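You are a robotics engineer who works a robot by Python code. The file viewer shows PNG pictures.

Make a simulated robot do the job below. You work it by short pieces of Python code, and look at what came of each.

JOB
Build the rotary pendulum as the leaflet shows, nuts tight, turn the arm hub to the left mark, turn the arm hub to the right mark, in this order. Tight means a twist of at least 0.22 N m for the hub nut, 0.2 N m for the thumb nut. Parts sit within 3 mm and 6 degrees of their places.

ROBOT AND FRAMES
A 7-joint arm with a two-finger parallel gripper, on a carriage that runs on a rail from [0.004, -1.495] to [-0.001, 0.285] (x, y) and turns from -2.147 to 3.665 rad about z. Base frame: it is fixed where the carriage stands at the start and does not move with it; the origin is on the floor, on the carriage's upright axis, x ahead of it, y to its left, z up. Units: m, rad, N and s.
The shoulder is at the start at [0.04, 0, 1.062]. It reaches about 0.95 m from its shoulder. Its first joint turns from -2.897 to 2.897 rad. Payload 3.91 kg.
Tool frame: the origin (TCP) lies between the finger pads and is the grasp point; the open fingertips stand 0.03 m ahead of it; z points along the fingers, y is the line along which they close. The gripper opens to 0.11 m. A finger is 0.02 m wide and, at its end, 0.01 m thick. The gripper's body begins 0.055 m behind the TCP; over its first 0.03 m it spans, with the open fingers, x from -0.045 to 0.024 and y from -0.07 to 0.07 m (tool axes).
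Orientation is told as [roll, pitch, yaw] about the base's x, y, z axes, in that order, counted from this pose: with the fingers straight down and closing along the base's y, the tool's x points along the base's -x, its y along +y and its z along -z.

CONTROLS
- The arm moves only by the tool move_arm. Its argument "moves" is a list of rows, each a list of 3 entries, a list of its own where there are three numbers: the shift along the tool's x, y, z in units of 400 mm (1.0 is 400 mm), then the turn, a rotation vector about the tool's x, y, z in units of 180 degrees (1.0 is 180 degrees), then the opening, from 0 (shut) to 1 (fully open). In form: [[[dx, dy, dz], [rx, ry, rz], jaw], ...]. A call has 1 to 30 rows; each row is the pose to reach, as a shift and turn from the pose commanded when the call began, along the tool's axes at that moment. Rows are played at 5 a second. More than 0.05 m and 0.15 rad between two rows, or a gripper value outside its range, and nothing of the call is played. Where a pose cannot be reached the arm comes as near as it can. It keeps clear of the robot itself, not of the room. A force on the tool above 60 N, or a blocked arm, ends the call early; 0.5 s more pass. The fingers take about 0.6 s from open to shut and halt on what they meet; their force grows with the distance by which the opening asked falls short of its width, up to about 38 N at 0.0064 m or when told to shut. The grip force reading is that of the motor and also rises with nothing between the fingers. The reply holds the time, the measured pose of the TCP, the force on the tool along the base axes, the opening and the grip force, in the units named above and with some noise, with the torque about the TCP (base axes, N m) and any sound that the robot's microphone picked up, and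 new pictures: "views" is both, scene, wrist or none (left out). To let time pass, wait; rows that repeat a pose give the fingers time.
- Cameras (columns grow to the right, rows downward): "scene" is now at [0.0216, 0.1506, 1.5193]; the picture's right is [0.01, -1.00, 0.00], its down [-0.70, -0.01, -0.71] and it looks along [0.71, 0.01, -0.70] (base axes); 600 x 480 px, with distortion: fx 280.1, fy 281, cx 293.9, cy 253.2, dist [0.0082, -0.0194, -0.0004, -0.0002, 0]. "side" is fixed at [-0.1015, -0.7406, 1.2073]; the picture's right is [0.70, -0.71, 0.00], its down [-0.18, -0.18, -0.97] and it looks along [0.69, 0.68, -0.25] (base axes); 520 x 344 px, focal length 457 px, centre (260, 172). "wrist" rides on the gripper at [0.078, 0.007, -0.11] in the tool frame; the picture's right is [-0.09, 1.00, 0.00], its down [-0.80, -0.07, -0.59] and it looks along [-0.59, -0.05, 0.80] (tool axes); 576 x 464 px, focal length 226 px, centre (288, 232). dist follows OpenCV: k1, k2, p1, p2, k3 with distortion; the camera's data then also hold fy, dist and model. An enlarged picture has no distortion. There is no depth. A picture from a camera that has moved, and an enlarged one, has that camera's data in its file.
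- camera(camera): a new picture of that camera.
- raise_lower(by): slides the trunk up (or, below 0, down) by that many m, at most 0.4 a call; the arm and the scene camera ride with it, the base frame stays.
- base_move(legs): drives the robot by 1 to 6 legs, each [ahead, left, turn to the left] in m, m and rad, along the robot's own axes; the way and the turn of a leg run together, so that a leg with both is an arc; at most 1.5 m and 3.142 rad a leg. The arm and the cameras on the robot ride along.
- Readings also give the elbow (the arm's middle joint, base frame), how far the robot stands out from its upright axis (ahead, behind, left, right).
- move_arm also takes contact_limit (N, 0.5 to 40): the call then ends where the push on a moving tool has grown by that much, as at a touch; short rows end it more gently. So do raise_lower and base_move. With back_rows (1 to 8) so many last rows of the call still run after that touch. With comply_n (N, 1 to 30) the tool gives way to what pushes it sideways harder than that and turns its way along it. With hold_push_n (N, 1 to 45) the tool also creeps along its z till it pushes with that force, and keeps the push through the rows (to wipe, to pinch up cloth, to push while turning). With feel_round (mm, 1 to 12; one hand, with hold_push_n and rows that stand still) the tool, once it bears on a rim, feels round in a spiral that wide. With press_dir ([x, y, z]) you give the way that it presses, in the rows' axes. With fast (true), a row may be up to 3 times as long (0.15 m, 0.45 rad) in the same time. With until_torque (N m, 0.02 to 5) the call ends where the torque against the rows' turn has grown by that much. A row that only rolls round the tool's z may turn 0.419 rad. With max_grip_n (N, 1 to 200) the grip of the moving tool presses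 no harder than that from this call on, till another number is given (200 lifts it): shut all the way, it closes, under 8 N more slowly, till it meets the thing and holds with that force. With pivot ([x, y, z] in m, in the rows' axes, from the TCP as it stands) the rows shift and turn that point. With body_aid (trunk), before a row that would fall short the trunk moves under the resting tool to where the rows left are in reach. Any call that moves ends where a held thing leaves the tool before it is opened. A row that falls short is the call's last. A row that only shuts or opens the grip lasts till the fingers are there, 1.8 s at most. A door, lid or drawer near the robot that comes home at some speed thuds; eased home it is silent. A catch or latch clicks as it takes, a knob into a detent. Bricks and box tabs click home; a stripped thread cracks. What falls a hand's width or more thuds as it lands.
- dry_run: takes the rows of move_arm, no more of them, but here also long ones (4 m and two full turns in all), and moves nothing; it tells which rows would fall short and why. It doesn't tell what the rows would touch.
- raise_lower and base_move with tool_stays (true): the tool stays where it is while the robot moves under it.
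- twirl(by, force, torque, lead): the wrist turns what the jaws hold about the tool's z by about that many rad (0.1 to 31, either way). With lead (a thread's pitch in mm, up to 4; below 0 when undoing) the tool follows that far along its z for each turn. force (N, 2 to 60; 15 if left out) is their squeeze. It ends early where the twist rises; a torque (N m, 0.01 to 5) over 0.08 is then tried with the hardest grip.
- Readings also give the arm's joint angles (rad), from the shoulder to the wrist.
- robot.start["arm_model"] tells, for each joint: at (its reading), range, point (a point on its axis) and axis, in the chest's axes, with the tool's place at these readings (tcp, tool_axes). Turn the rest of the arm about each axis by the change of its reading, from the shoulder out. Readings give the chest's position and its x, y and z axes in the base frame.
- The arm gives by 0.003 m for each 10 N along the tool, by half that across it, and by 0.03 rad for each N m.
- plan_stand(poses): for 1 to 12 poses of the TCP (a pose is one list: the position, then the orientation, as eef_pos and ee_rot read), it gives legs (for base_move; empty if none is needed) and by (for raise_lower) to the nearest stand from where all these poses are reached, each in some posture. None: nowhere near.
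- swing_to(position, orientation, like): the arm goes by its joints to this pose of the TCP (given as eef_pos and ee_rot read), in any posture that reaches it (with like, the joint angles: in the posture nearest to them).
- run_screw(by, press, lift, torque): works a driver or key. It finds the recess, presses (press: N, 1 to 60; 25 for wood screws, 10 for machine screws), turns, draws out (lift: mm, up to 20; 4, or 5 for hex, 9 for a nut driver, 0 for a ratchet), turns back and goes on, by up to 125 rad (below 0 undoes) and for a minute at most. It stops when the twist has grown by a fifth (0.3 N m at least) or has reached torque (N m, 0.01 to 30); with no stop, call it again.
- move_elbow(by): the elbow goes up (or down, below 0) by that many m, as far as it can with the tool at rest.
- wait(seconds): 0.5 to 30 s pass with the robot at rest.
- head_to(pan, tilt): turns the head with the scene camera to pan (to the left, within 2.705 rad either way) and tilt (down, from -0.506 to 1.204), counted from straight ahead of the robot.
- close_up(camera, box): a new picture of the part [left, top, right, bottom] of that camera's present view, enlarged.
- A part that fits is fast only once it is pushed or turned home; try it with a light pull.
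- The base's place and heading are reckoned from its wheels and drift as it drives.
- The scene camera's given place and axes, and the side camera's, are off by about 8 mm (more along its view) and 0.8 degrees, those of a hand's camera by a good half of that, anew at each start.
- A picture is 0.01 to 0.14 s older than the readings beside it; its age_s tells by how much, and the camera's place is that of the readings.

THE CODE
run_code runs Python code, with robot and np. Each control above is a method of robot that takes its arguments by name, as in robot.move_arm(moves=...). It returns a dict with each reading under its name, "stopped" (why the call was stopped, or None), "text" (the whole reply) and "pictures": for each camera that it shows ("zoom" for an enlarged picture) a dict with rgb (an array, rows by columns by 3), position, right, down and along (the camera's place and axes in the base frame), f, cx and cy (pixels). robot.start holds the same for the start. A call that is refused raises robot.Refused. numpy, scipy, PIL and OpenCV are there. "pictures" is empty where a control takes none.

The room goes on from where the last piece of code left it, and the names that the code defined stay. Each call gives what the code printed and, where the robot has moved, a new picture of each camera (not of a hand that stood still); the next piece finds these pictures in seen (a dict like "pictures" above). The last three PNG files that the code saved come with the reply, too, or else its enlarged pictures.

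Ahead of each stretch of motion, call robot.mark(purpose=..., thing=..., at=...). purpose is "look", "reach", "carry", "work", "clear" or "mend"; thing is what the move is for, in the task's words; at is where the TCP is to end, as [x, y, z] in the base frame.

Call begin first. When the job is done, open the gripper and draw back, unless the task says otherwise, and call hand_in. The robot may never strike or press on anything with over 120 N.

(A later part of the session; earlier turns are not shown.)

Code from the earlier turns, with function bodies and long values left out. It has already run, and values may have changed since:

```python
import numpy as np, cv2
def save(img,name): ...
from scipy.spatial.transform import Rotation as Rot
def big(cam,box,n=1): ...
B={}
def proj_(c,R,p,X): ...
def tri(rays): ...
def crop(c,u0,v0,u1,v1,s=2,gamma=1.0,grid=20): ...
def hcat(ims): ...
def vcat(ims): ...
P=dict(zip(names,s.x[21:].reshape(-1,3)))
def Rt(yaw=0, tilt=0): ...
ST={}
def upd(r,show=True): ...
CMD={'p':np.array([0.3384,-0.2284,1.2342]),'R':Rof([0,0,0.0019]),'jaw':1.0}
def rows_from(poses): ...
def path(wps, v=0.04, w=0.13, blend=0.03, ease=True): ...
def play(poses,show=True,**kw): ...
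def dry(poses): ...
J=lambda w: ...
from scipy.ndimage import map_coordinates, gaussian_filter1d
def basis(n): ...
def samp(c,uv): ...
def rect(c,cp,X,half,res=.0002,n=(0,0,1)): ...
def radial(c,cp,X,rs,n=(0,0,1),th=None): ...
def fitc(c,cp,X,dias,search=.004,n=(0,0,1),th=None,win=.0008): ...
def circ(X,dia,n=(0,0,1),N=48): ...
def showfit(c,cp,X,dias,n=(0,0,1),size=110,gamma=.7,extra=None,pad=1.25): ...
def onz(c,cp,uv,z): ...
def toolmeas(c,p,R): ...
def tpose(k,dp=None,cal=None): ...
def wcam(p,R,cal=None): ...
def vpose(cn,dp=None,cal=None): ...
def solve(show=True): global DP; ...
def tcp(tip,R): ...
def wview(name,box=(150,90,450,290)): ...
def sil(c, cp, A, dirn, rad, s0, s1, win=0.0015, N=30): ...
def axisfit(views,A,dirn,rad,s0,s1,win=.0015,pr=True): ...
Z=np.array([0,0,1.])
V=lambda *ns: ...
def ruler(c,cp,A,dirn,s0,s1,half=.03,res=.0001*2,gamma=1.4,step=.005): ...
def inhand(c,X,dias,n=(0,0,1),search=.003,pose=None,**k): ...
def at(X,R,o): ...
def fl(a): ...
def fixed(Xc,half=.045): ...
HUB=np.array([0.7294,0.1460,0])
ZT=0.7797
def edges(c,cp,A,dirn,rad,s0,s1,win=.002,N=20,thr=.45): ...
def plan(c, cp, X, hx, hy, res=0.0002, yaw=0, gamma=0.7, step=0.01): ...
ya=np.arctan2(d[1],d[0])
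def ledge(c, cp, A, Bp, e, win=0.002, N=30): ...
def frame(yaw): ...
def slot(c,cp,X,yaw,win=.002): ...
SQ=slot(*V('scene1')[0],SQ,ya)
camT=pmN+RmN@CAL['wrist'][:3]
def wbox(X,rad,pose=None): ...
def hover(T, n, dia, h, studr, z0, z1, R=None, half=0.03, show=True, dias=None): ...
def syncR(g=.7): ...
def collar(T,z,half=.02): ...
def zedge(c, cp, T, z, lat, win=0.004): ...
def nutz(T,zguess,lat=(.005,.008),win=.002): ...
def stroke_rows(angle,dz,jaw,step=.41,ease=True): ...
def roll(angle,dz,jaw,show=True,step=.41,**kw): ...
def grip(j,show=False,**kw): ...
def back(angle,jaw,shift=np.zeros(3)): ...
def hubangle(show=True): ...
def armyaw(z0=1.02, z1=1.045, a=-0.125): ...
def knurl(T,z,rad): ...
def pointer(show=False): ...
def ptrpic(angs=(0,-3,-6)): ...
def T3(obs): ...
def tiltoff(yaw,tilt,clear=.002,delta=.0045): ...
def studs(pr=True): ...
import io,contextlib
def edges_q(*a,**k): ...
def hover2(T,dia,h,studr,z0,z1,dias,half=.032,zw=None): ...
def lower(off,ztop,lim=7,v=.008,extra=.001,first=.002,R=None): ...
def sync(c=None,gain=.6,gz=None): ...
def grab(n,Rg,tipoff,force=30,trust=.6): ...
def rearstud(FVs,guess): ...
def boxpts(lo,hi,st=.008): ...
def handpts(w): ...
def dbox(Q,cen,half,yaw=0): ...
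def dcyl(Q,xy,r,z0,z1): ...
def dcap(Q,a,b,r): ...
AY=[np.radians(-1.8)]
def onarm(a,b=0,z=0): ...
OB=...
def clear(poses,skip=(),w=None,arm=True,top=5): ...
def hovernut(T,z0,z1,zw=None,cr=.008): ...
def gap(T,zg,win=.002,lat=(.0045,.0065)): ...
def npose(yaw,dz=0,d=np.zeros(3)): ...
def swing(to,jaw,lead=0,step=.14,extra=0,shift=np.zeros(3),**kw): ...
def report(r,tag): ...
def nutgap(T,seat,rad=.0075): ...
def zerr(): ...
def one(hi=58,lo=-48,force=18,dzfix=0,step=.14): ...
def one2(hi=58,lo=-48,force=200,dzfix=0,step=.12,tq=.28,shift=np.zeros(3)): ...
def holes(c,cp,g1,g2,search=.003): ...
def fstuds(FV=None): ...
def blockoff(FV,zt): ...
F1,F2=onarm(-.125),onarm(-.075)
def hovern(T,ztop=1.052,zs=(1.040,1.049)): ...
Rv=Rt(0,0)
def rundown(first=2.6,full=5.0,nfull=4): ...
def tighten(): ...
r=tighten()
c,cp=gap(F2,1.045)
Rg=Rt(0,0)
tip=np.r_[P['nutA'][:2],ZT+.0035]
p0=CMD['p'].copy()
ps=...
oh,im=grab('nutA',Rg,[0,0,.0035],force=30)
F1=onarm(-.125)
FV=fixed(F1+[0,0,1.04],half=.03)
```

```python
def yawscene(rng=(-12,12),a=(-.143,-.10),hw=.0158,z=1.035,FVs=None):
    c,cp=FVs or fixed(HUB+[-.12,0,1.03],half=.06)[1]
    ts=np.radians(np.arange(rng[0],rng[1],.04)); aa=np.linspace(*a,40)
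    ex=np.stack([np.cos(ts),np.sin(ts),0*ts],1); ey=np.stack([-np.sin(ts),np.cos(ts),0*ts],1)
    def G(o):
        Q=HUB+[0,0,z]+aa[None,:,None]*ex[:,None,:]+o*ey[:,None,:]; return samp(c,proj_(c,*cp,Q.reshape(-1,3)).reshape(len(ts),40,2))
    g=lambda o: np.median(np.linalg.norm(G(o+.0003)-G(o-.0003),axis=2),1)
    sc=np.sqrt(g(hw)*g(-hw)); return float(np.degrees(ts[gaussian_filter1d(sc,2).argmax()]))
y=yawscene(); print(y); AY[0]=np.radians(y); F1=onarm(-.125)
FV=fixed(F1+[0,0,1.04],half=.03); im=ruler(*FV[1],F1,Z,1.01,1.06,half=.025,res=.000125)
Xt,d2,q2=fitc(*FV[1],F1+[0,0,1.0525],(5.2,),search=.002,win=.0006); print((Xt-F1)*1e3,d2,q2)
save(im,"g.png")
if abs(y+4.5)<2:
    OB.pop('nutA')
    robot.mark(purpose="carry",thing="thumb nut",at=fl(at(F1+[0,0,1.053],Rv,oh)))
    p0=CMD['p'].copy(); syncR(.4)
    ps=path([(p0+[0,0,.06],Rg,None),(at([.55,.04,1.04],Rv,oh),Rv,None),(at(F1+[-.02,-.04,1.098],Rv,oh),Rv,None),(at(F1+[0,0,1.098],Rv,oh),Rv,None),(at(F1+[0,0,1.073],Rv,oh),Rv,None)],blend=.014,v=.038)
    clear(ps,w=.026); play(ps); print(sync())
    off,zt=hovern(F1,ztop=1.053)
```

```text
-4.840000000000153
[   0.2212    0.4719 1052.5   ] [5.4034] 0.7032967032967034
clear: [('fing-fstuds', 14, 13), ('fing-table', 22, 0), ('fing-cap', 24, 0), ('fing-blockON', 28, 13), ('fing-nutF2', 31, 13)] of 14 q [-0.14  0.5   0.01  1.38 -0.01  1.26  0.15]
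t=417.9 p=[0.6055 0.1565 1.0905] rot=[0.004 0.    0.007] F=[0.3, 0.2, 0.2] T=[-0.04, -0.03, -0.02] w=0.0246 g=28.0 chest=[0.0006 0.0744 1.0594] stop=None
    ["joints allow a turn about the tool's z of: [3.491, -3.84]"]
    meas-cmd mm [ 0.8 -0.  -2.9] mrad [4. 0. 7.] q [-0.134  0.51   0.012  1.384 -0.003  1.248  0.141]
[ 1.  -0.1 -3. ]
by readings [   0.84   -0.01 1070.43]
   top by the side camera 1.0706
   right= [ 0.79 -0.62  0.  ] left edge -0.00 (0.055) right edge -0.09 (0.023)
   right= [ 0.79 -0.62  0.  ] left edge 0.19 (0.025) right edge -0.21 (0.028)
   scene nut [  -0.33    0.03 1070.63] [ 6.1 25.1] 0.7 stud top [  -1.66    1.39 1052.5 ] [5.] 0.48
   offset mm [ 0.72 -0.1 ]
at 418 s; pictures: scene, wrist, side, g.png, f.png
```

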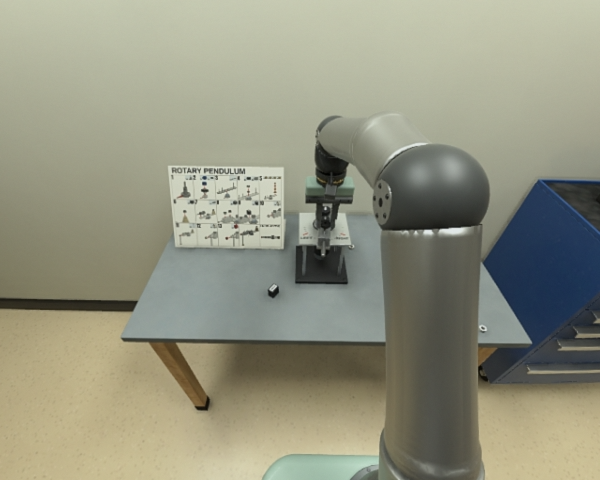

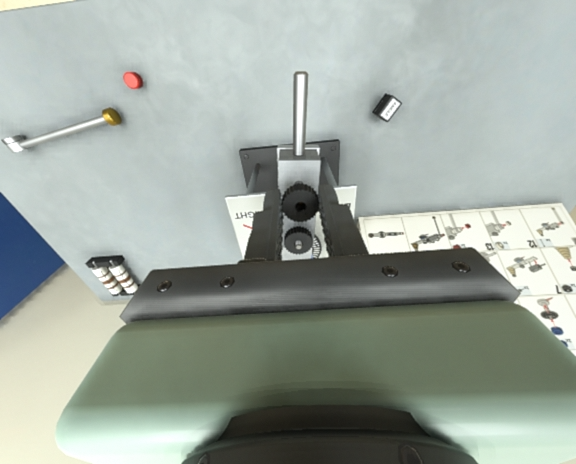

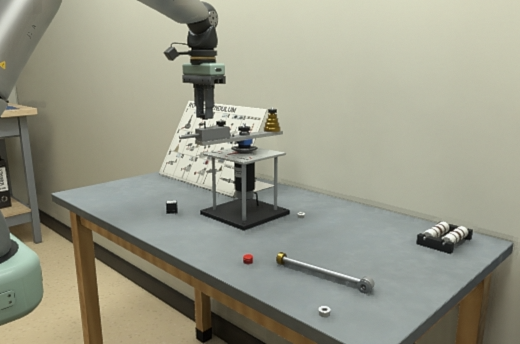

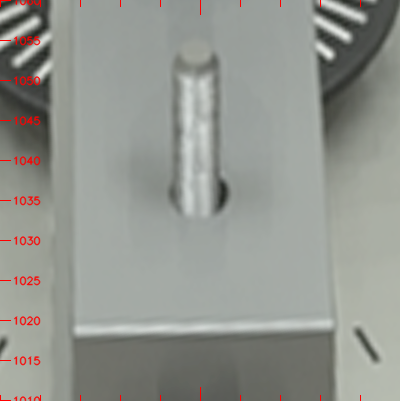

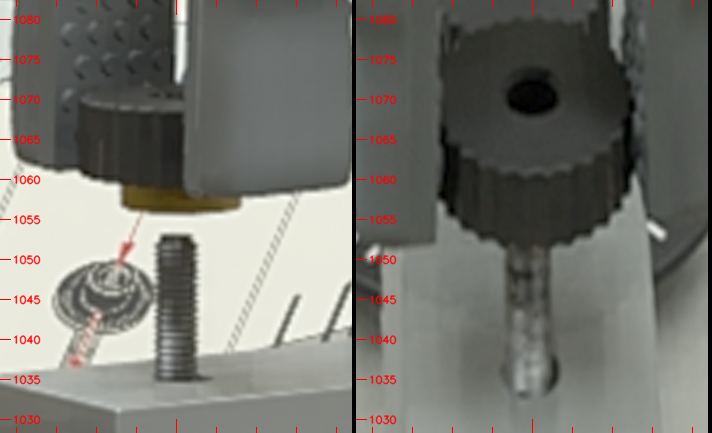

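```python
X=lower(np.array([.0002,-.0001,0]),1.051,lim=10,v=.004,extra=0,first=.0015)
FV=fixed(X-[0,0,.01],half=.03); save(hcat([ruler(*v,F1,Z,1.025,1.075,half=.022,res=.000125) for v in FV]),"f.png")
```

```text
t=419.6 p=[0.6051 0.1577 1.0726] rot=[ 0.005 -0.002  0.008] F=[4.6, 0.7, 1.9] T=[0.02, -0.12, 0.03] w=0.0246 g=28.5 chest=[0.0006 0.0744 1.0594] stop=None
    ["joints allow a turn about the tool's z of: [3.491, -3.84]"]
    meas-cmd mm [-0.2  1.1  1.2] mrad [ 5. -2.  8.] q [-0.134  0.517  0.012  1.422 -0.003  1.197  0.143]
[-0.5  0.4  0.6]
part top at [0.6053 0.1569 1.0514]
at 420 s; pictures: scene, wrist, side, f.png
```

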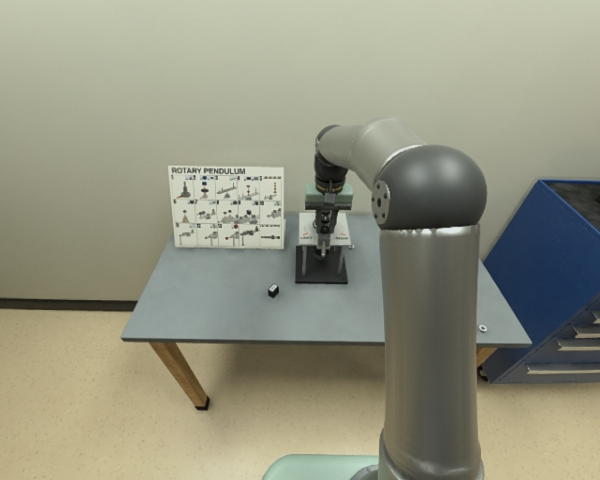

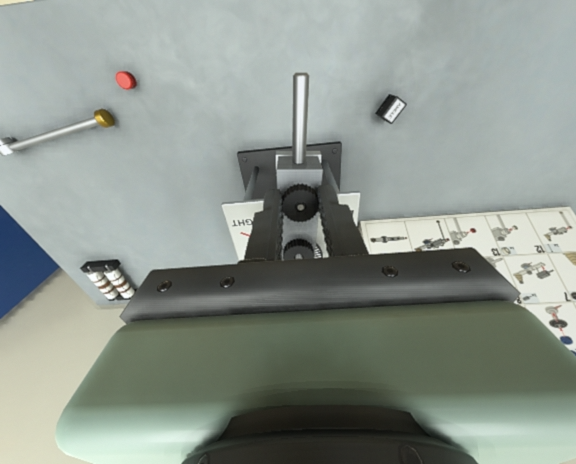

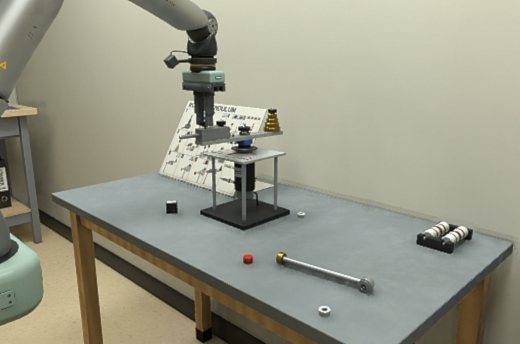

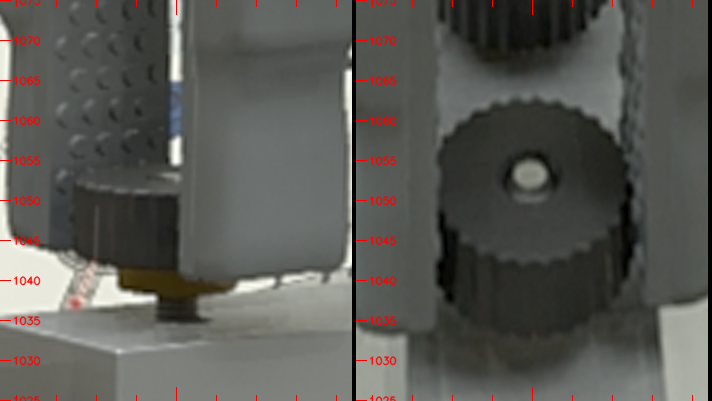

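```python
robot.mark(purpose="work",thing="thumb nut",at=fl(CMD['p']+[0,0,-.004]))
tot,home=rundown()
if tot>22: r=tighten(); print(r['text'].split('\n')[-2:])
c,cp=gap(F1,1.045); save(hcat([ruler(c,cp,F1,Z,1.025,1.065,half=.022,res=.000125),ptrpic()]),"f.png")
```

```text
t=421.6 turned 2.60 p=[0.6052 0.1575 1.0721] rot=[0.002, 0.005, -2.602] F=[5.5, -0.3, 0.4] T=[0.0, -0.05, 0.03] w=0.0246 q7=2.545 stop=None
t=430.0 turned 5.00 p=[0.6048 0.157  1.0724] rot=[0.0, 0.002, -2.599] F=[1.5, -0.3, 2.9] T=[-0.05, -0.02, 0.02] w=0.0247 q7=2.543 stop=None
t=437.6 turned 5.00 p=[0.6041 0.1567 1.072 ] rot=[0.001, 0.001, -2.595] F=[1.2, -0.2, -0.1] T=[0.03, 0.01, 0.01] w=0.0251 q7=2.538 stop=None
t=445.6 turned 5.00 p=[0.6045 0.1567 1.0694] rot=[-0.001, -0.001, -2.597] F=[-0.1, -0.7, 3.3] T=[-0.01, 0.0, 0.04] w=0.025 q7=2.538 stop=None
t=453.8 turned 5.00 p=[0.6047 0.1571 1.0682] rot=[0.0, -0.003, -2.602] F=[-1.9, -0.5, 0.3] T=[0.02, -0.01, 0.05] w=0.025 q7=2.543 stop=None
total 22.6
gripped [0.8, 0.6, 0.5] [0.03, -0.06, 0.01]
t=464.4 turned 3.71 p=[0.6054 0.1563 1.0681] rot=[0.002, -0.001, -1.307] F=[0.4, 0.2, 0.1] T=[0.02, 0.02, -0.13] w=0.0244 q7=1.356 stop=stopped in row 20: the torque grew by the amount asked; the commanded pose is now the measured one
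t=465.6 turned 0.35 p=[0.6054 0.1568 1.0681] rot=[0.001, 0.001, -1.635] F=[-1.1, 0.8, -0.4] T=[-0.03, -0.08, 0.35] w=0.0244 q7=1.658 stop=None
['chest axes: [[1.0, 0.002, 0.0], [-0.002, 1.0, -0.0002], [0.0, 0.0002, 1.0]]', 'head pan, tilt: [0.007, 0.78]']
at 466 s; pictures: scene, wrist, side, f.png
```

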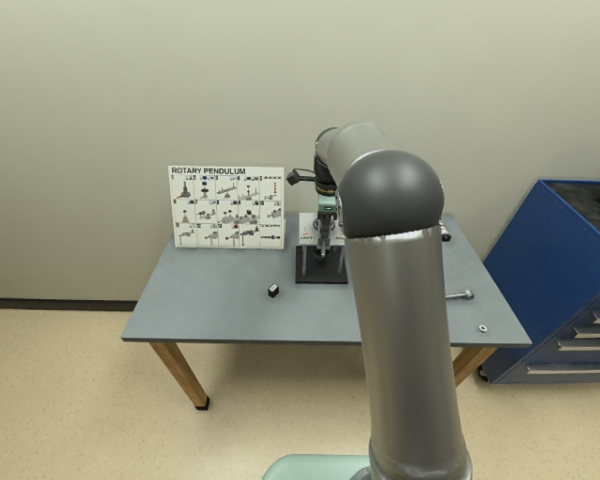

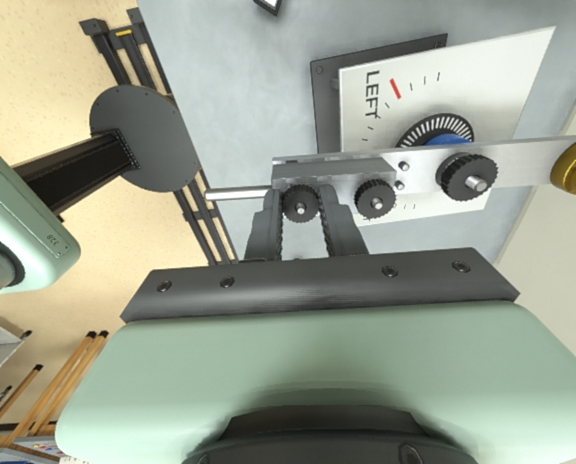

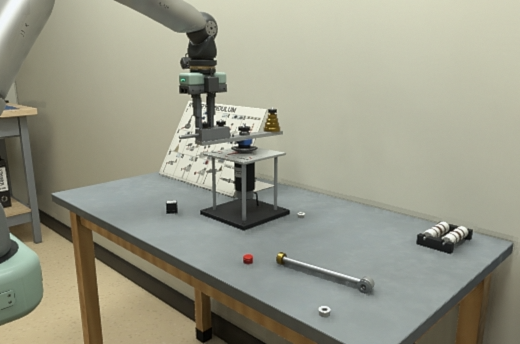

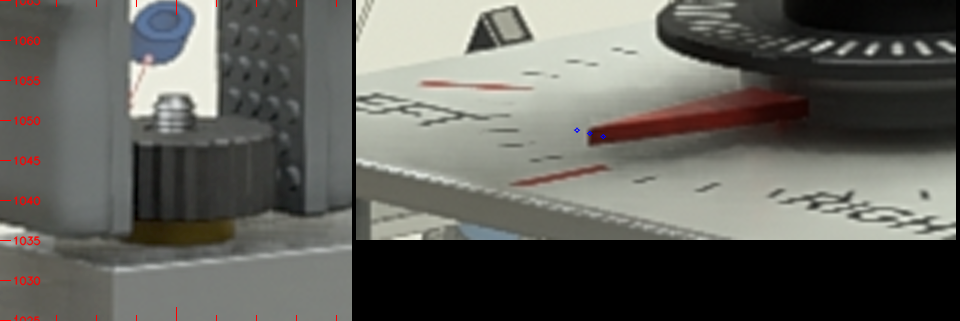

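```python
k=2850/2576
top=T3([('scene',(959,791.5)),('side',(686.5*k,604.5*k)),('w0',(1799,455)),('w2',(2648,848))]); print(top)
VV=V('scene1','w0','w2')
ims=[plan(*v,top,.03,.03,yaw=np.radians(48),res=.0002,gamma=.5,step=.005) for v in VV]
c=B['side']; ims.append(ruler(c,vpose('side'),top*[1,1,0],Z,.765,.825,half=.03,gamma=.9))
c=big("scene",[228,190,288,238],n=4); 
c2=B['scene1']; u,v=proj_(c2,*vpose('scene1'),np.array([.85,.40,.905]))[0]
im2=crop(B['scene'],760,265,1040,550,s=3,grid=0)
cw=B['w4'] if False else None
save(vcat([hcat(ims),hcat([im2[:450],crop(B['w3'],2000,820,2420,1270,s=1,gamma=.5,grid=0)])]),"f.png")
```

```text
[0.5947 0.3054 0.8134]
at 466 s; pictures: f.png
```

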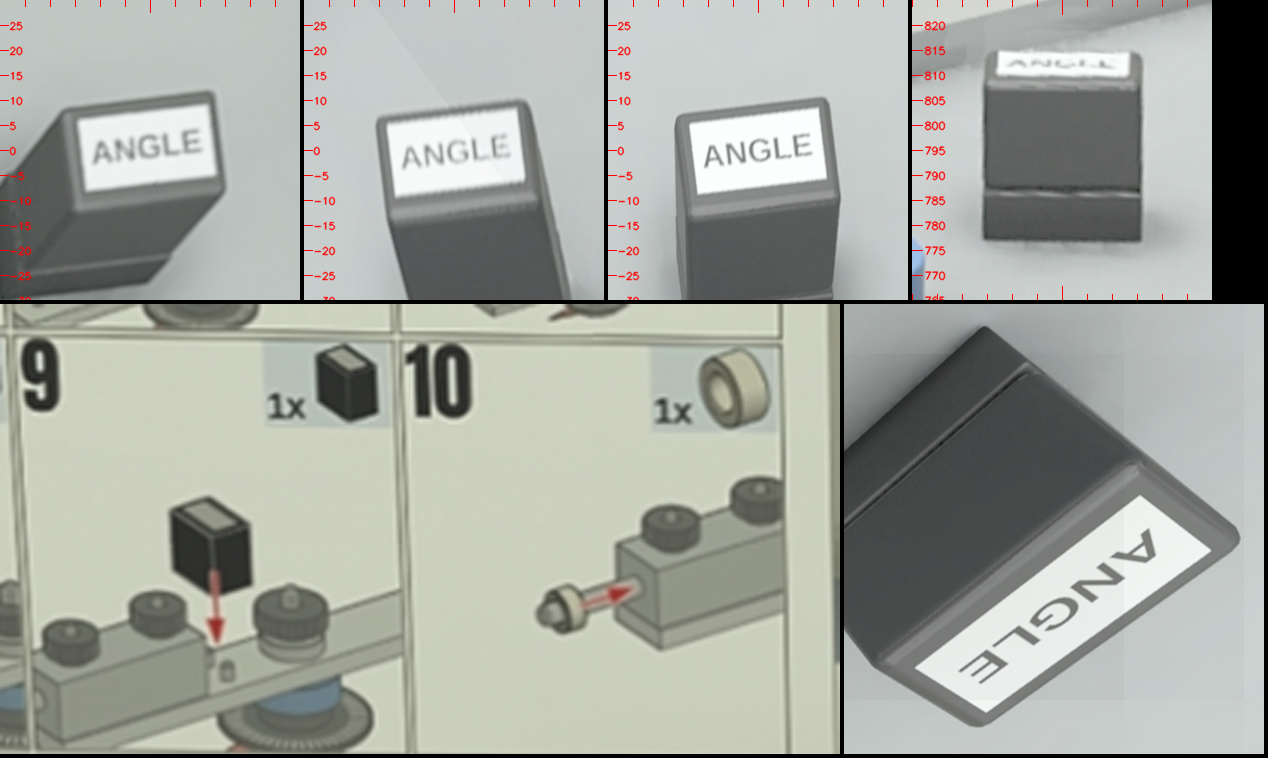

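```python
def rectfit(c,cp,X,yaw,hx,hy,win=.002,pr=True):
    X=np.array(X,float)
    for it in range(3):
        ex,ey,_=frame(yaw); w_=win if it==0 else .0008
        a=[[ledge(c,cp,X+s*hx*ex+t0*hy*ey,X+s*hx*ex+t1*hy*ey,ex,w_) for t0,t1 in((-.85,-.25),(.25,.85))] for s in(-1,1)]
        b=[ledge(c,cp,X+s*hy*ey-.7*hx*ex,X+s*hy*ey+.7*hx*ex,ey,w_) for s in(-1,1)]
        a=np.array(a); X=X+a.mean()*ex+np.mean(b)*ey; yaw-=(a[:,1]-a[:,0]).mean()/(1.1*hy)
        hx+=(a[1]-a[0]).mean()/2; hy+=(b[1]-b[0])/2
    if pr: print('rect',X,round(np.degrees(yaw),2),round(hx*2e3,2),round(hy*2e3,2))
    return X,yaw,hx,hy
fits=[rectfit(*v,np.array([.5945,.3058,.8125]),np.radians(55),.0073,.013) for v in V('scene','scene1','w0','w2')]
SEN=tri([(v[1][1],(f[0]-v[1][1])/np.linalg.norm(f[0]-v[1][1])) for v,f in zip(V('scene','scene1','w0','w2'),fits)]); ys=np.mean([f[1] for f in fits]); print(SEN,np.degrees(ys))
OB['nutF1']=lambda Q:dcyl(Q,onarm(-.125),.013,1.03,1.049); OB['sensor']=lambda Q:dbox(Q,np.r_[SEN[:2],.796],np.array([.0105,.016,.016]),ys)
robot.mark(purpose="clear",thing="thumb nut",at=fl(CMD['p']+[0,0,.035]))
grip(J(.038)); sync()
Rg=Rt(np.degrees(ys),0); tip=np.r_[SEN[:2],ZT+.013]
p0=CMD['p'].copy()
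ps=path([(p0+[0,0,.034],Rt(-92,0),None),(p0+[-.015,.085,.034],Rt(-50,0),J(.046)),(tcp([.585,.305,.99],Rg),Rt(5,0),J(.052)),(tcp(tip+[0,0,.085],Rg),Rg,None),(tcp(tip+[0,0,.04],Rg),Rg,None)],blend=.012,w=.14)
clear(ps); dry(ps)
robot.mark(purpose="reach",thing="angle sensor",at=fl(tcp(tip,Rg)))
play(ps); pc=CMD['p'].copy(); print(sync())
c=wview('t',wbox(SEN,.022)); cp=wcam(ST['pm'],ST['Rm'])
X,yw,hx,hy=rectfit(c,cp,SEN,ys,.0073,.013,win=.0025)
save(plan(c,cp,X,.025,.025,yaw=yw,res=.000125,gamma=.5,step=.005),"f.png")
```

```text
rect [0.5953 0.3063 0.8125] 54.85 14.39 26.42
rect [0.5953 0.3064 0.8125] 54.87 14.4 26.38
rect [0.5952 0.3059 0.8125] 54.83 14.71 26.34
rect [0.5952 0.306  0.8125] 55.01 14.39 26.19
[0.5956 0.3064 0.8121] 54.88882610134288
clear: [('fing-nutF1', 10, 0), ('fing-nutF2', 10, 0), ('fing-fstuds', 16, 0), ('body-plate', 21, 20), ('fing-blockON', 22, 0)] of 22 q [-0.24  0.87  0.24  1.46 -0.24  0.84 -0.4 ]
every row is in reach
t=471.1 p=[0.5961 0.3076 0.8643] rot=[-0.001 -0.003  0.961] F=[0.2, 0.3, 0.2] T=[-0.02, 0.03, -0.03] w=0.0505 g=0.0 chest=[0.0001 0.0744 1.0614] stop=None
    ["joints allow a turn about the tool's z of: [4.189, -3.142]"]
    meas-cmd mm [0.5 1.2 1.3] mrad [ 1.9 -2.5  3. ] q [-0.248  0.864  0.23   1.456 -0.234  0.846 -0.405]
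[0.6 0.8 1. ]
rect [0.5954 0.3051 0.8121] 54.9 14.05 25.96
at 471 s; pictures: scene, wrist, side, f.png
```

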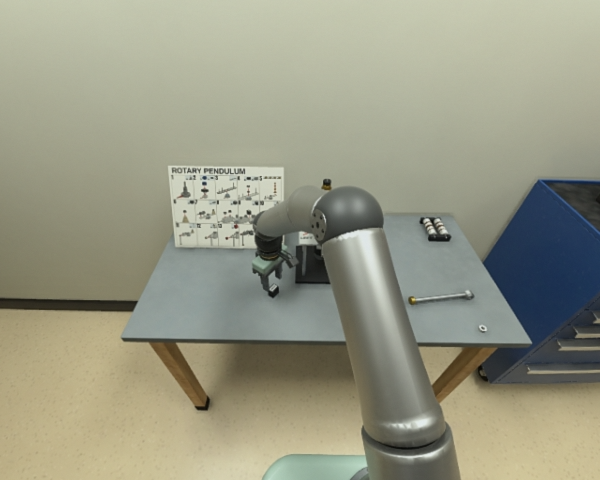

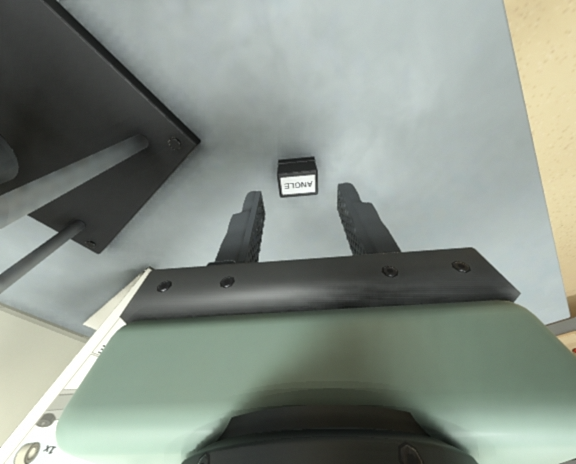

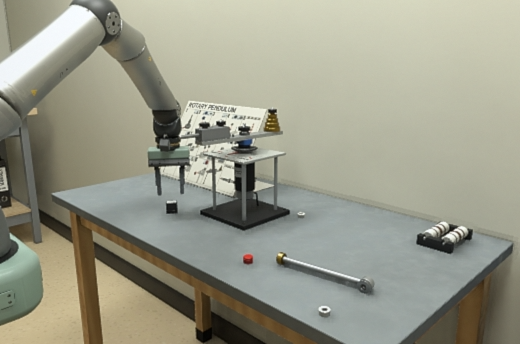

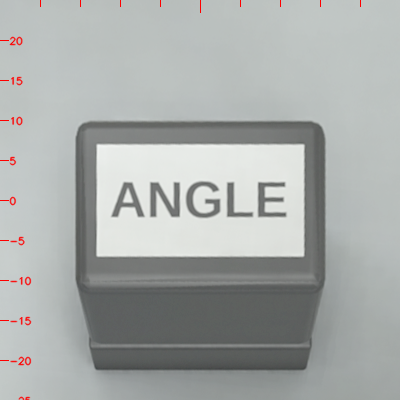

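```python
CMD['p']=pc+.6*(CMD['p']-pc); tip=np.r_[X[:2],ZT+.013]
ps=path([(tcp(tip,Rg),Rg,None)],v=.016); clear(ps,skip=['sensor'])
play(ps,show=False); print(sync())
play([(CMD['p'],CMD['R'],0.0)],max_grip_n=35); print(sync(gain=.4))
c=wview('g_sen',wbox(X,.022)); cp=wcam(ST['pm'],ST['Rm'])
X,yw,hx,hy=rectfit(c,cp,X,ys,.007,.013,win=.0025)
oh=ST['Rm'].T@(X-ST['pm']); oh=camT+(oh-camT)*.013/hy; print(oh*1e3); Rsen=ST['Rm'].copy(); ysen=yw
FV=fixed(HUB+[-.05,0,1.02],half=.11); print(armyaw(a=.1,z0=1.067,z1=1.0705))
save(hcat([plan(c,cp,X,.025,.025,yaw=yw,res=.00015,gamma=.5,step=.005),ruler(*FV[0],onarm(-.0425),Z,.995,1.06,half=.035,res=.00015)]),"f.png")
```

```text
clear: [('fing-table', 13, 3), ('body-plate', 21, 1), ('body-posts', 34, 3), ('fing-base', 45, 3), ('wrist-plate', 49, 3)] of 4 q [-0.25  0.93  0.22  1.46 -0.25  0.78 -0.4 ]
[-1.3  0.1  0.4]
t=472.8 p=[0.5937 0.306  0.8236] rot=[ 0.    -0.002  0.96 ] F=[0.5, -0.7, -0.6] T=[-0.04, -0.04, -0.01] w=0.0305 g=37.7 chest=[0.0002 0.0744 1.0614] stop=None
    ['mean force: [0.05, -0.48, 0.29]', "joints allow a turn about the tool's z of: [4.189, -3.142]"]
    meas-cmd mm [-0.9  0.8  0.4] mrad [ 1.6 -1.1  2. ] q [-0.253  0.927  0.216  1.466 -0.248  0.775 -0.398]
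[-0.5 -0.1  0.2]
rect [0.5955 0.3068 0.8121] 55.47 14.16 26.1
[-1.6802 -0.0002 10.7495]
-4.699999999999896
at 473 s; pictures: scene, wrist, side, f.png
```

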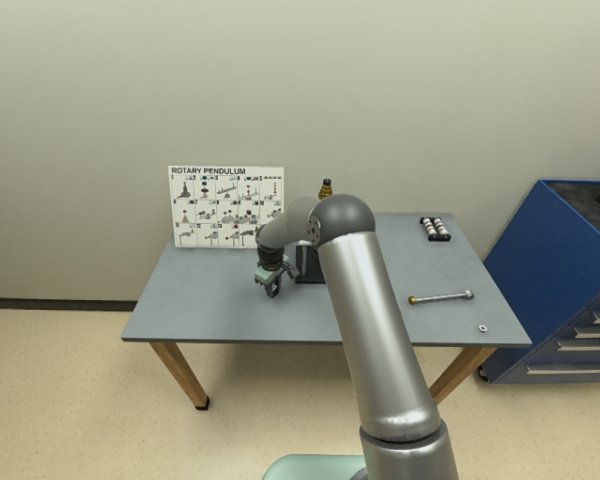

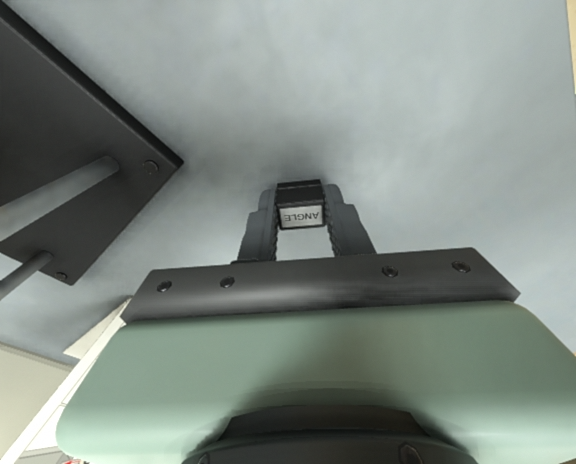

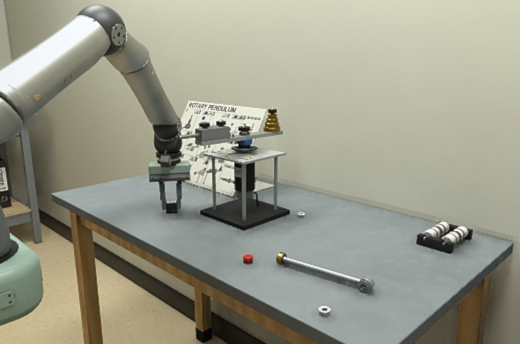

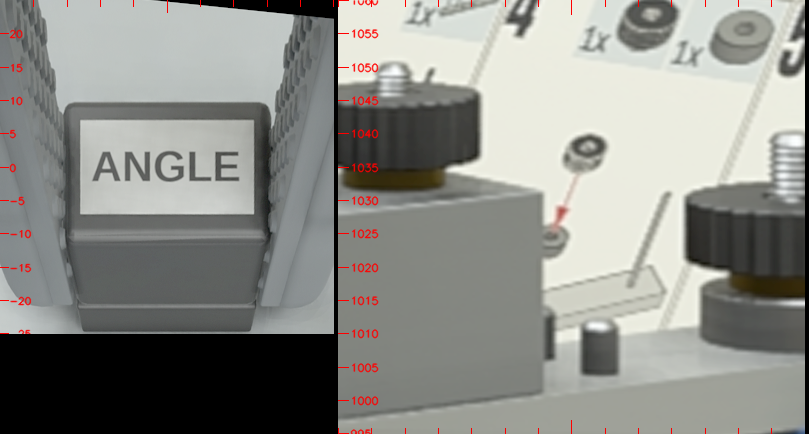

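```python
cb=B['g_bar']; cpb=wcam(*toolmeas(cb,*cb['tp'])); 
with contextlib.redirect_stdout(io.StringIO()): Xs=slot(cb,cpb,np.r_[SQ[:2],.7897]+[0,.0015,0],ya); Xs=slot(cb,cpb,Xs,ya)
ex,ey,_=frame(ya)
for s in(1,-1):
    Xp,d,q=fitc(cb,cpb,Xs-.0425*ex+s*.008*ey+[0,0,.008],(3.6,),search=.001,win=.0005); print(frame(ya)@(Xp-Xs)*1e3,d,q)
AY[0]=np.radians(-4.9)
e,l,r_=edges(*FV[0],onarm(-.0425,-.008),Z,.0028,1.006,1.011,win=.0015)
PG=onarm(-.0425)
OB.pop('sensor')
Rp=Rot.from_euler('z',AY[0]-ys-.004).as_matrix()@Rsen
robot.mark(purpose="carry",thing="angle sensor",at=fl(at(PG+[0,0,1.037],Rp,oh)))
p0=CMD['p'].copy()
ps=path([(p0+[-.004,.003,.06],Rsen,None),(at([.595,.305,1.0],Rsen,oh),Rt(42,0),None),(at([.66,.22,1.105],Rp,oh),Rt(10,0),None),(at(PG+[0,0,1.105],Rp,oh),Rp,None),(at(PG+[0,0,1.075],Rp,oh),Rp,None)],blend=.014,v=.038)
ps+=[(at(PG+[0,0,z],Rp,oh),Rp,0) for z in(1.064,1.056,1.052)]
clear(ps,w=.031); play(ps[:-3]); print(sync())
X=ST['pm']+ST['Rm']@oh; print((X-PG)*1e3)
FV=fixed(X-[0,0,.03],half=.04)
save(hcat([ruler(*v,PG,Z,1.0,1.085,half=.035) for v in FV]),"f.png")
```

```text
[-43.0908   7.8727   8.    ] [3.7304] 0.8681318681318682
[-43.1288  -7.8863   8.    ] [3.7213] 0.9120879120879121
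   right= [ 0.75 -0.67  0.  ] left edge -0.51 (0.026) right edge -0.48 (0.020)
clear: [('fing-blockON', 6, 16), ('fing-nutF2', 13, 16), ('fing-hub', 21, 16), ('fing-fstuds', 22, 16), ('body-plate', 23, 0)] of 17 q [-0.1   0.76  0.03  1.03 -0.02  1.35  0.22]
t=476.0 p=[0.6859 0.1513 1.0851] rot=[ 0.003 -0.005 -0.075] F=[0.3, -0.3, -0.2] T=[-0.02, 0.0, 0.0] w=0.0305 g=38.3 chest=[0.0003 0.0745 1.0614] stop=None
    ["joints allow a turn about the tool's z of: [2.967, -3.491]"]
    meas-cmd mm [ 0.5  1.5 -0.6] mrad [ 3.1 -3.8 11.5] q [-0.105  0.759  0.026  0.974 -0.017  1.403  0.202]
[ 1.2  1.6 -1.3]
[   1.0247    1.3633 1073.8674]
at 476 s; pictures: scene, wrist, side, f.png
```

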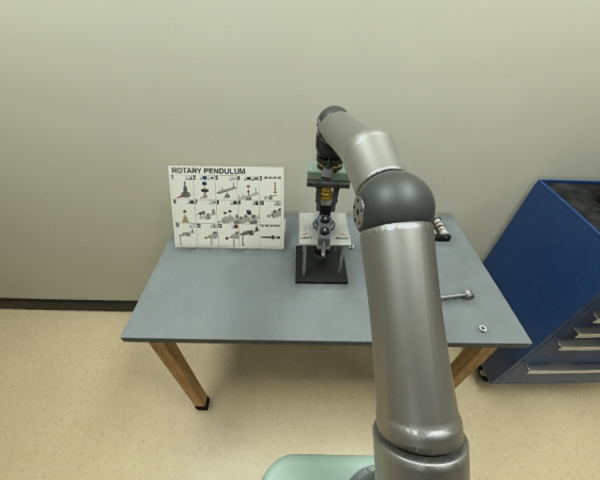

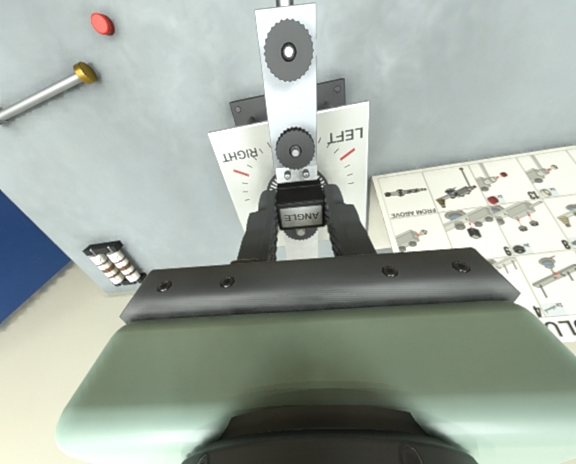

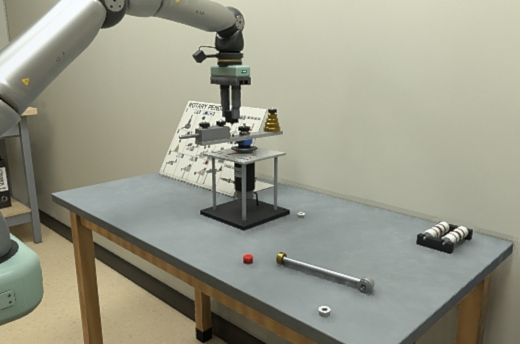

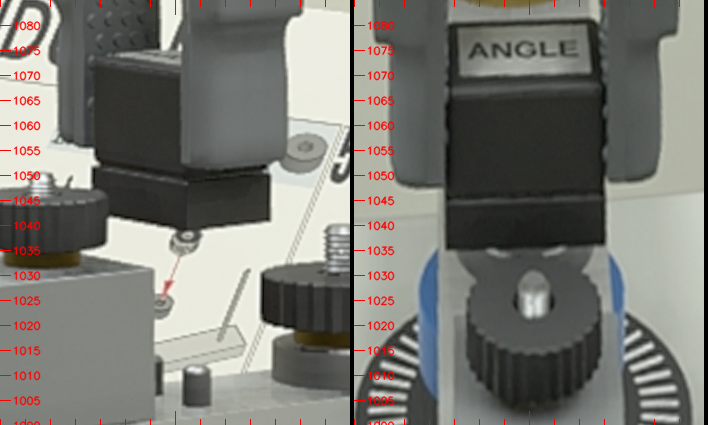

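```python
PG=onarm(-.043)
def senoff(left=True):
    X=ST['pm']+ST['Rm']@oh; ex,ey,_=frame(AY[0]); FV=fixed(X-[0,0,.02],half=.035); print('readings',(X-PG)*1e3)
    Xs,yw,hx,hy=rectfit(*FV[1],X,AY[0],.007,.013,win=.002)
    v=PG-FV[1][1][1]; v[2]=0; e1=np.cross(v,Z); e1/=np.linalg.norm(e1)
    sd=[]
    for a,b in((-.010,.0157),(.010,-.0157)):
        Cn=np.r_[X[:2],0]+a*ex+b*ey; v=Cn-FV[0][1][1]; e0=np.cross(v*[1,1,0],Z); e0/=np.linalg.norm(e0)
        sd.append(ledge(*FV[0],Cn+[0,0,X[2]-.030],Cn+[0,0,X[2]-.024],e0,.0025))
    _,l,r_=edges(*FV[0],onarm(-.043,-.008),Z,.0028,1.006,1.011,win=.0015)
    print('side edges',np.array(sd)*1e3,'scene right',e1@(Xs-PG)*1e3)
    return FV,e0,e1,sd,(l+r_)/2,X,Xs
FV,e0,e1,sd,pgs,X,Xs=senoff()
c=wview('t',(252,160,348,237)); cp=wcam(ST['pm'],ST['Rm'])
pw=[fitc(c,cp,onarm(-.043,s*.008,1.013),(3.7,),search=.003,win=.0005) for s in(1,-1)]; print([((p_[0]-PG)*1e3,p_[1],p_[2]) for p_ in pw])
print('wrist: sensor minus pegs',(X-(pw[0][0]+pw[1][0])/2)*1e3)
off=np.r_[np.linalg.solve([e0[:2],e1[:2]],[np.mean(sd)+e0@(X-PG)-pgs,e1@(Xs-PG)]),0]; print('offset',off*1e3); half_w=(sd[1]-sd[0])/2
syncR(.8); p0=CMD['p'].copy(); dz=X[2]-1.0485
play([(p0-off*a+[0,0,-dz*b],Rp,0) for a,b in((.6,.2),(1,.5),(1,.8),(1,1))],contact_limit=6); print(sync())
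FV,e0,e1,sd,pgs,X,Xs=senoff()
off=np.r_[np.linalg.solve([e0[:2],e1[:2]],[sd[1]-half_w+e0@(X-PG)-pgs,e1@(Xs-PG)]),0]; print('offset',off*1e3)
save(hcat([ruler(*v,PG,Z,1.0,1.065,half=.035) for v in FV]),"f.png")
```

```text
readings [   1.5229    1.3206 1073.8674]
rect [0.6887 0.1505 1.0739] -4.21 14.39 26.23
   right= [ 0.75 -0.67  0.  ] left edge -0.16 (0.026) right edge -0.14 (0.020)
side edges [0.7257 1.6635] scene right -1.066813495901978
[(array([  -0.4715,    8.4803, 1013.    ]), array([3.9353]), 0.8571428571428571), (array([  -1.9172,   -7.335 , 1013.    ]), array([3.8579]), 0.8681318681318682)]
wrist: sensor minus pegs [ 2.7172  0.748  60.8674]
offset [2.8126 0.7437 0.    ]
t=477.5 p=[0.6832 0.1503 1.0593] rot=[ 0.     0.001 -0.084] F=[-0.4, 0.1, -0.2] T=[0.03, 0.03, 0.0] w=0.0305 g=37.7 chest=[0.0001 0.0744 1.0614] stop=None
    ["joints allow a turn about the tool's z of: [3.142, -3.491]"]
    meas-cmd mm [-0.3 -0.1  0.1] mrad [0.6 2.4 2.5] q [-0.103  0.759  0.024  1.044 -0.016  1.34   0.209]
[-0.3 -0.2 -0.2]
readings [  -1.5571    0.4158 1048.3946]
rect [0.6853 0.1495 1.0484] -5.12 14.35 26.16
   right= [ 0.75 -0.67  0.  ] left edge -0.15 (0.027) right edge -0.15 (0.022)
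side edges [1.7615 1.0645] scene right 0.2871621831116788
offset [-1.0752 -0.163   0.    ]
at 477 s; pictures: scene, wrist, side, f.png
```

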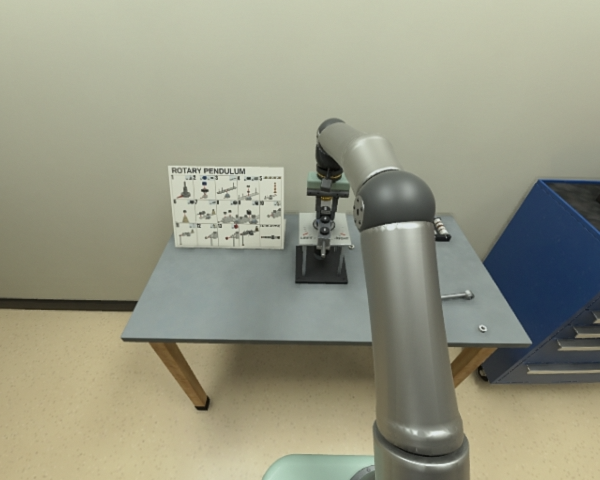

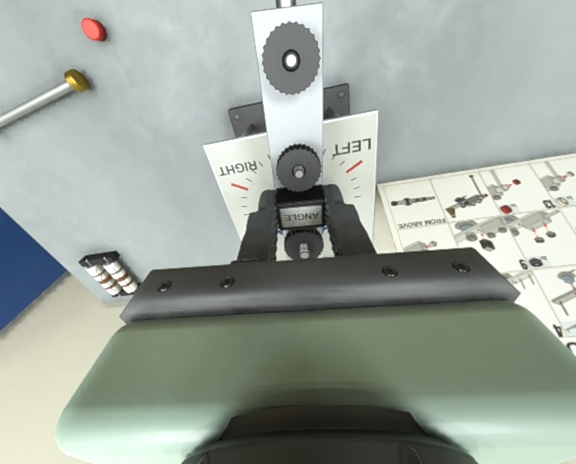

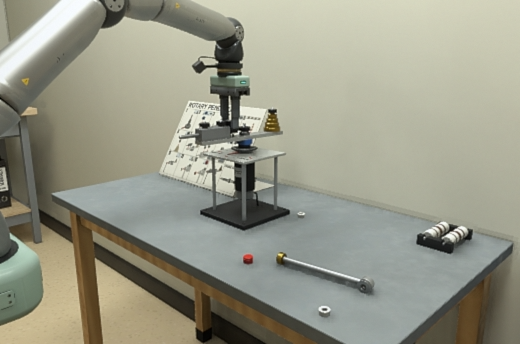

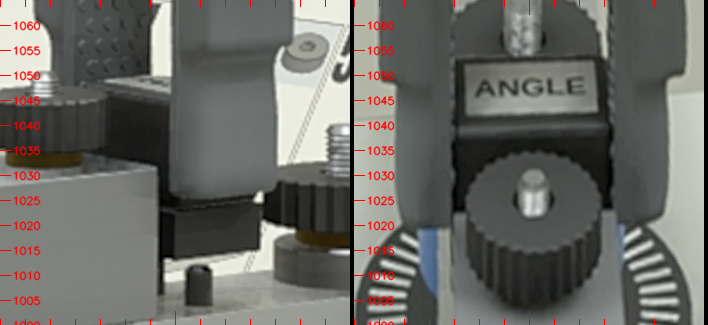

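```python
X=lower(np.array([-.0008,0,0]),1.037,lim=12,v=.003,extra=.003,first=.001,R=Rp)
FV=fixed(X-[0,0,.02],half=.035); save(hcat([ruler(*v,PG,Z,.99,1.055,half=.035) for v in FV]),"f.png")
```

```text
t=479.0 p=[0.6851 0.1501 1.0489] rot=[-0.002 -0.001 -0.084] F=[1.7, -1.1, 4.6] T=[-0.09, 0.01, 0.0] w=0.0305 g=38.3 chest=[-0.      0.0743  1.0614] stop=None
    ["joints allow a turn about the tool's z of: [3.142, -3.491]", 'heard: snap']
    meas-cmd mm [ 1.  -0.1  4.1] mrad [-1.6  0.5  2.5] q [-0.105  0.77   0.023  1.056 -0.017  1.318  0.211]
[0.8 0.  4.1]
part top at [0.6865 0.1501 1.0375]
at 479 s; pictures: scene, wrist, side, f.png
```

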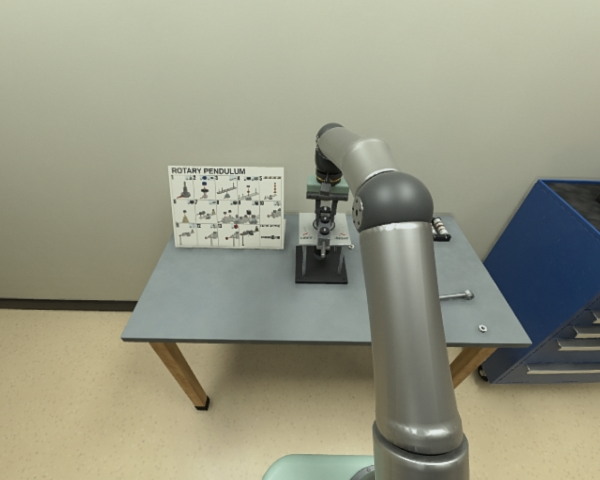

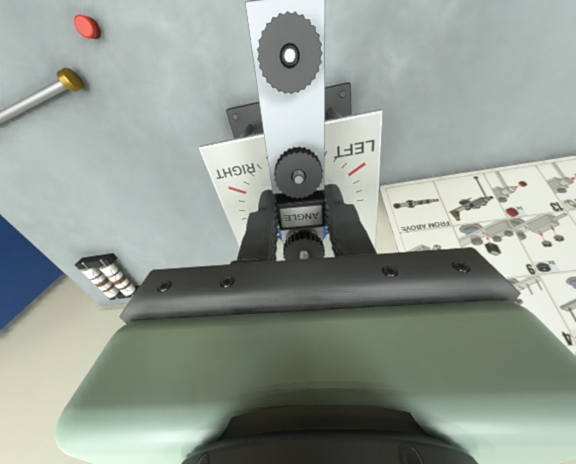

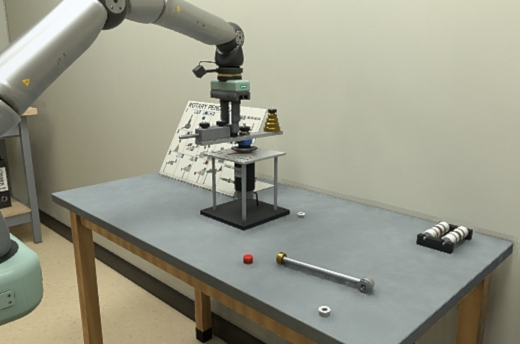

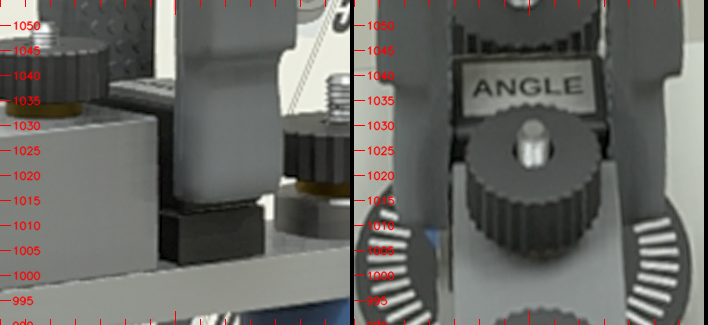

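```python
OB['senON']=lambda Q:dbox(Q,onarm(-.043,0,1.021),np.array([.01,.016,.016]),AY[0])
ay_=np.degrees(AY[0]); BETA=45
def backoff(yaw,beta,clear=.002,delta=0.):
    # tip centre from the part's foot, for a hand that leans toward its camera's side
    t=np.radians(beta); a=.01*np.cos(t)-delta; d=-frame(np.radians(yaw))[0]
    return d*a+[0,0,clear+.01*np.sin(t)]
Rg=Rt(-130,-BETA); to=backoff(-130,BETA); tip=np.r_[P['spF'][:2],ZT]+to
CMD['p']=CMD['p']+[0,0,-.001]; p0=CMD['p'].copy(); j0=CMD['jaw']; CMD['jaw']=J(.046)
ps1=path([(p0+[0,0,.05],CMD['R'],None),(tcp([.71,.04,1.075],Rt(-35,-8)),Rt(-35,-8),None),(tcp([.775,-.03,.98],Rt(-90,-28)),Rt(-90,-28),J(.04)),(tcp(tip+[-.012,-.018,.08],Rg),Rg,J(.038)),(tcp(tip+[0,0,.025],Rg),Rg,None)],blend=.012,w=.14)
clear(ps1); clear([ps1[-1],(tcp(tip,Rg),Rg,J(.038))]); dry(ps1+[(tcp(tip,Rg),Rg,J(.038))])
Rs=Rt(ay_,90-BETA)
tst=ps1[::3]+[(tcp(tip,Rg),Rg,0.2),(tcp([.70,-.05,.98],Rt(-100,-20)),Rt(-100,-20),.2),(tcp([.55,.05,1.03],Rt(-45,20)),Rt(-45,20),.2)]+[(tcp(onarm(a,0,1.013),Rs),Rs,.2) for a in(-.225,-.2,-.15)]
dry(tst); clear(tst[-5:],skip=['spF'])
CMD['jaw']=j0
save(np.zeros((8,8,3),np.uint8),"f.png")
```

```text
clear: [('fing-senON', 7, 0), ('fing-blockON', 9, 0), ('fing-nutF2', 17, 0), ('fing-spF', 18, 20), ('fing-base', 21, 20)] of 21 q [0.3  1.28 0.11 0.83 0.84 0.86 1.47]
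clear: [('fing-table', 2, 1), ('fing-spF', 5, 1), ('fing-base', 6, 1), ('fing-posts', 25, 0), ('body-table', 38, 1)] of 2 q [0.31 1.33 0.15 0.8  0.8  0.84 1.47]
would fall short: row 7, 8, 9, 10, 11, 12, 13, 14, 15 (row 7: the arm is stretched; short by 0.014 m and 0.105 rad; another posture of the arm reaches the last pose; with body_aid the robot looks for a place from which the rows are in reach)
would fall short: row 3, 4, 5, 6 (row 3: the arm is stretched; short by 0.007 m and 0.035 rad; another posture of the arm reaches the last pose; with body_aid the robot looks for a place from which the rows are in reach)
clear: [('fing-blockON', -2, 4), ('fing-bar', 9, 4), ('fing-nutF1', 13, 4), ('fing-fstuds', 18, 4), ('body-blockON', 44, 4)] of 5 q [-0.15  0.22  0.12  2.2  -1.7   0.27  1.94]
at 479 s; pictures: scene, wrist, side, f.png
```

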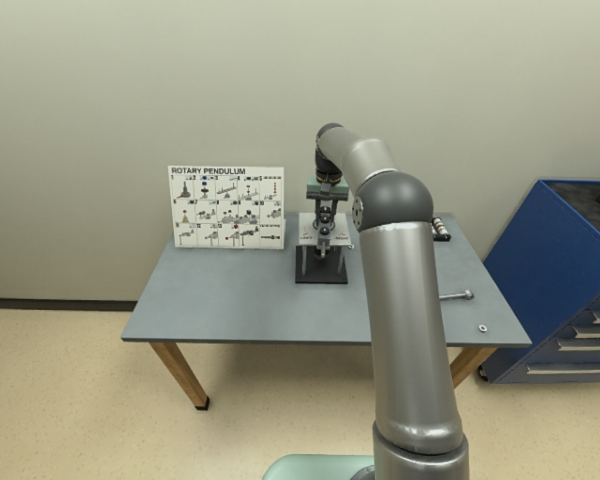

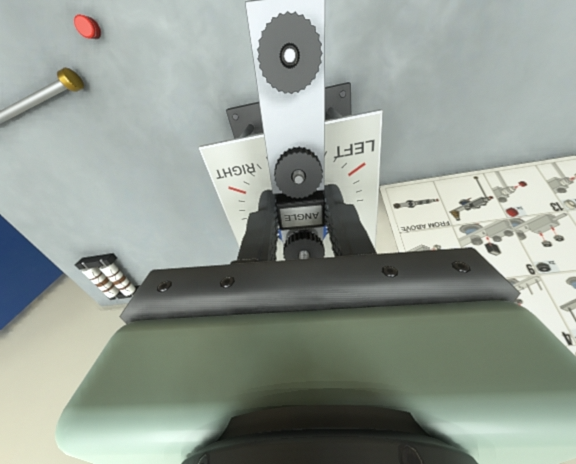

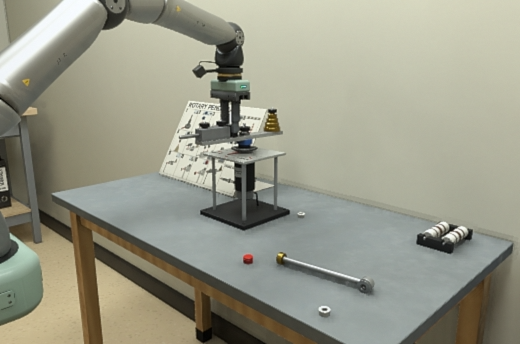

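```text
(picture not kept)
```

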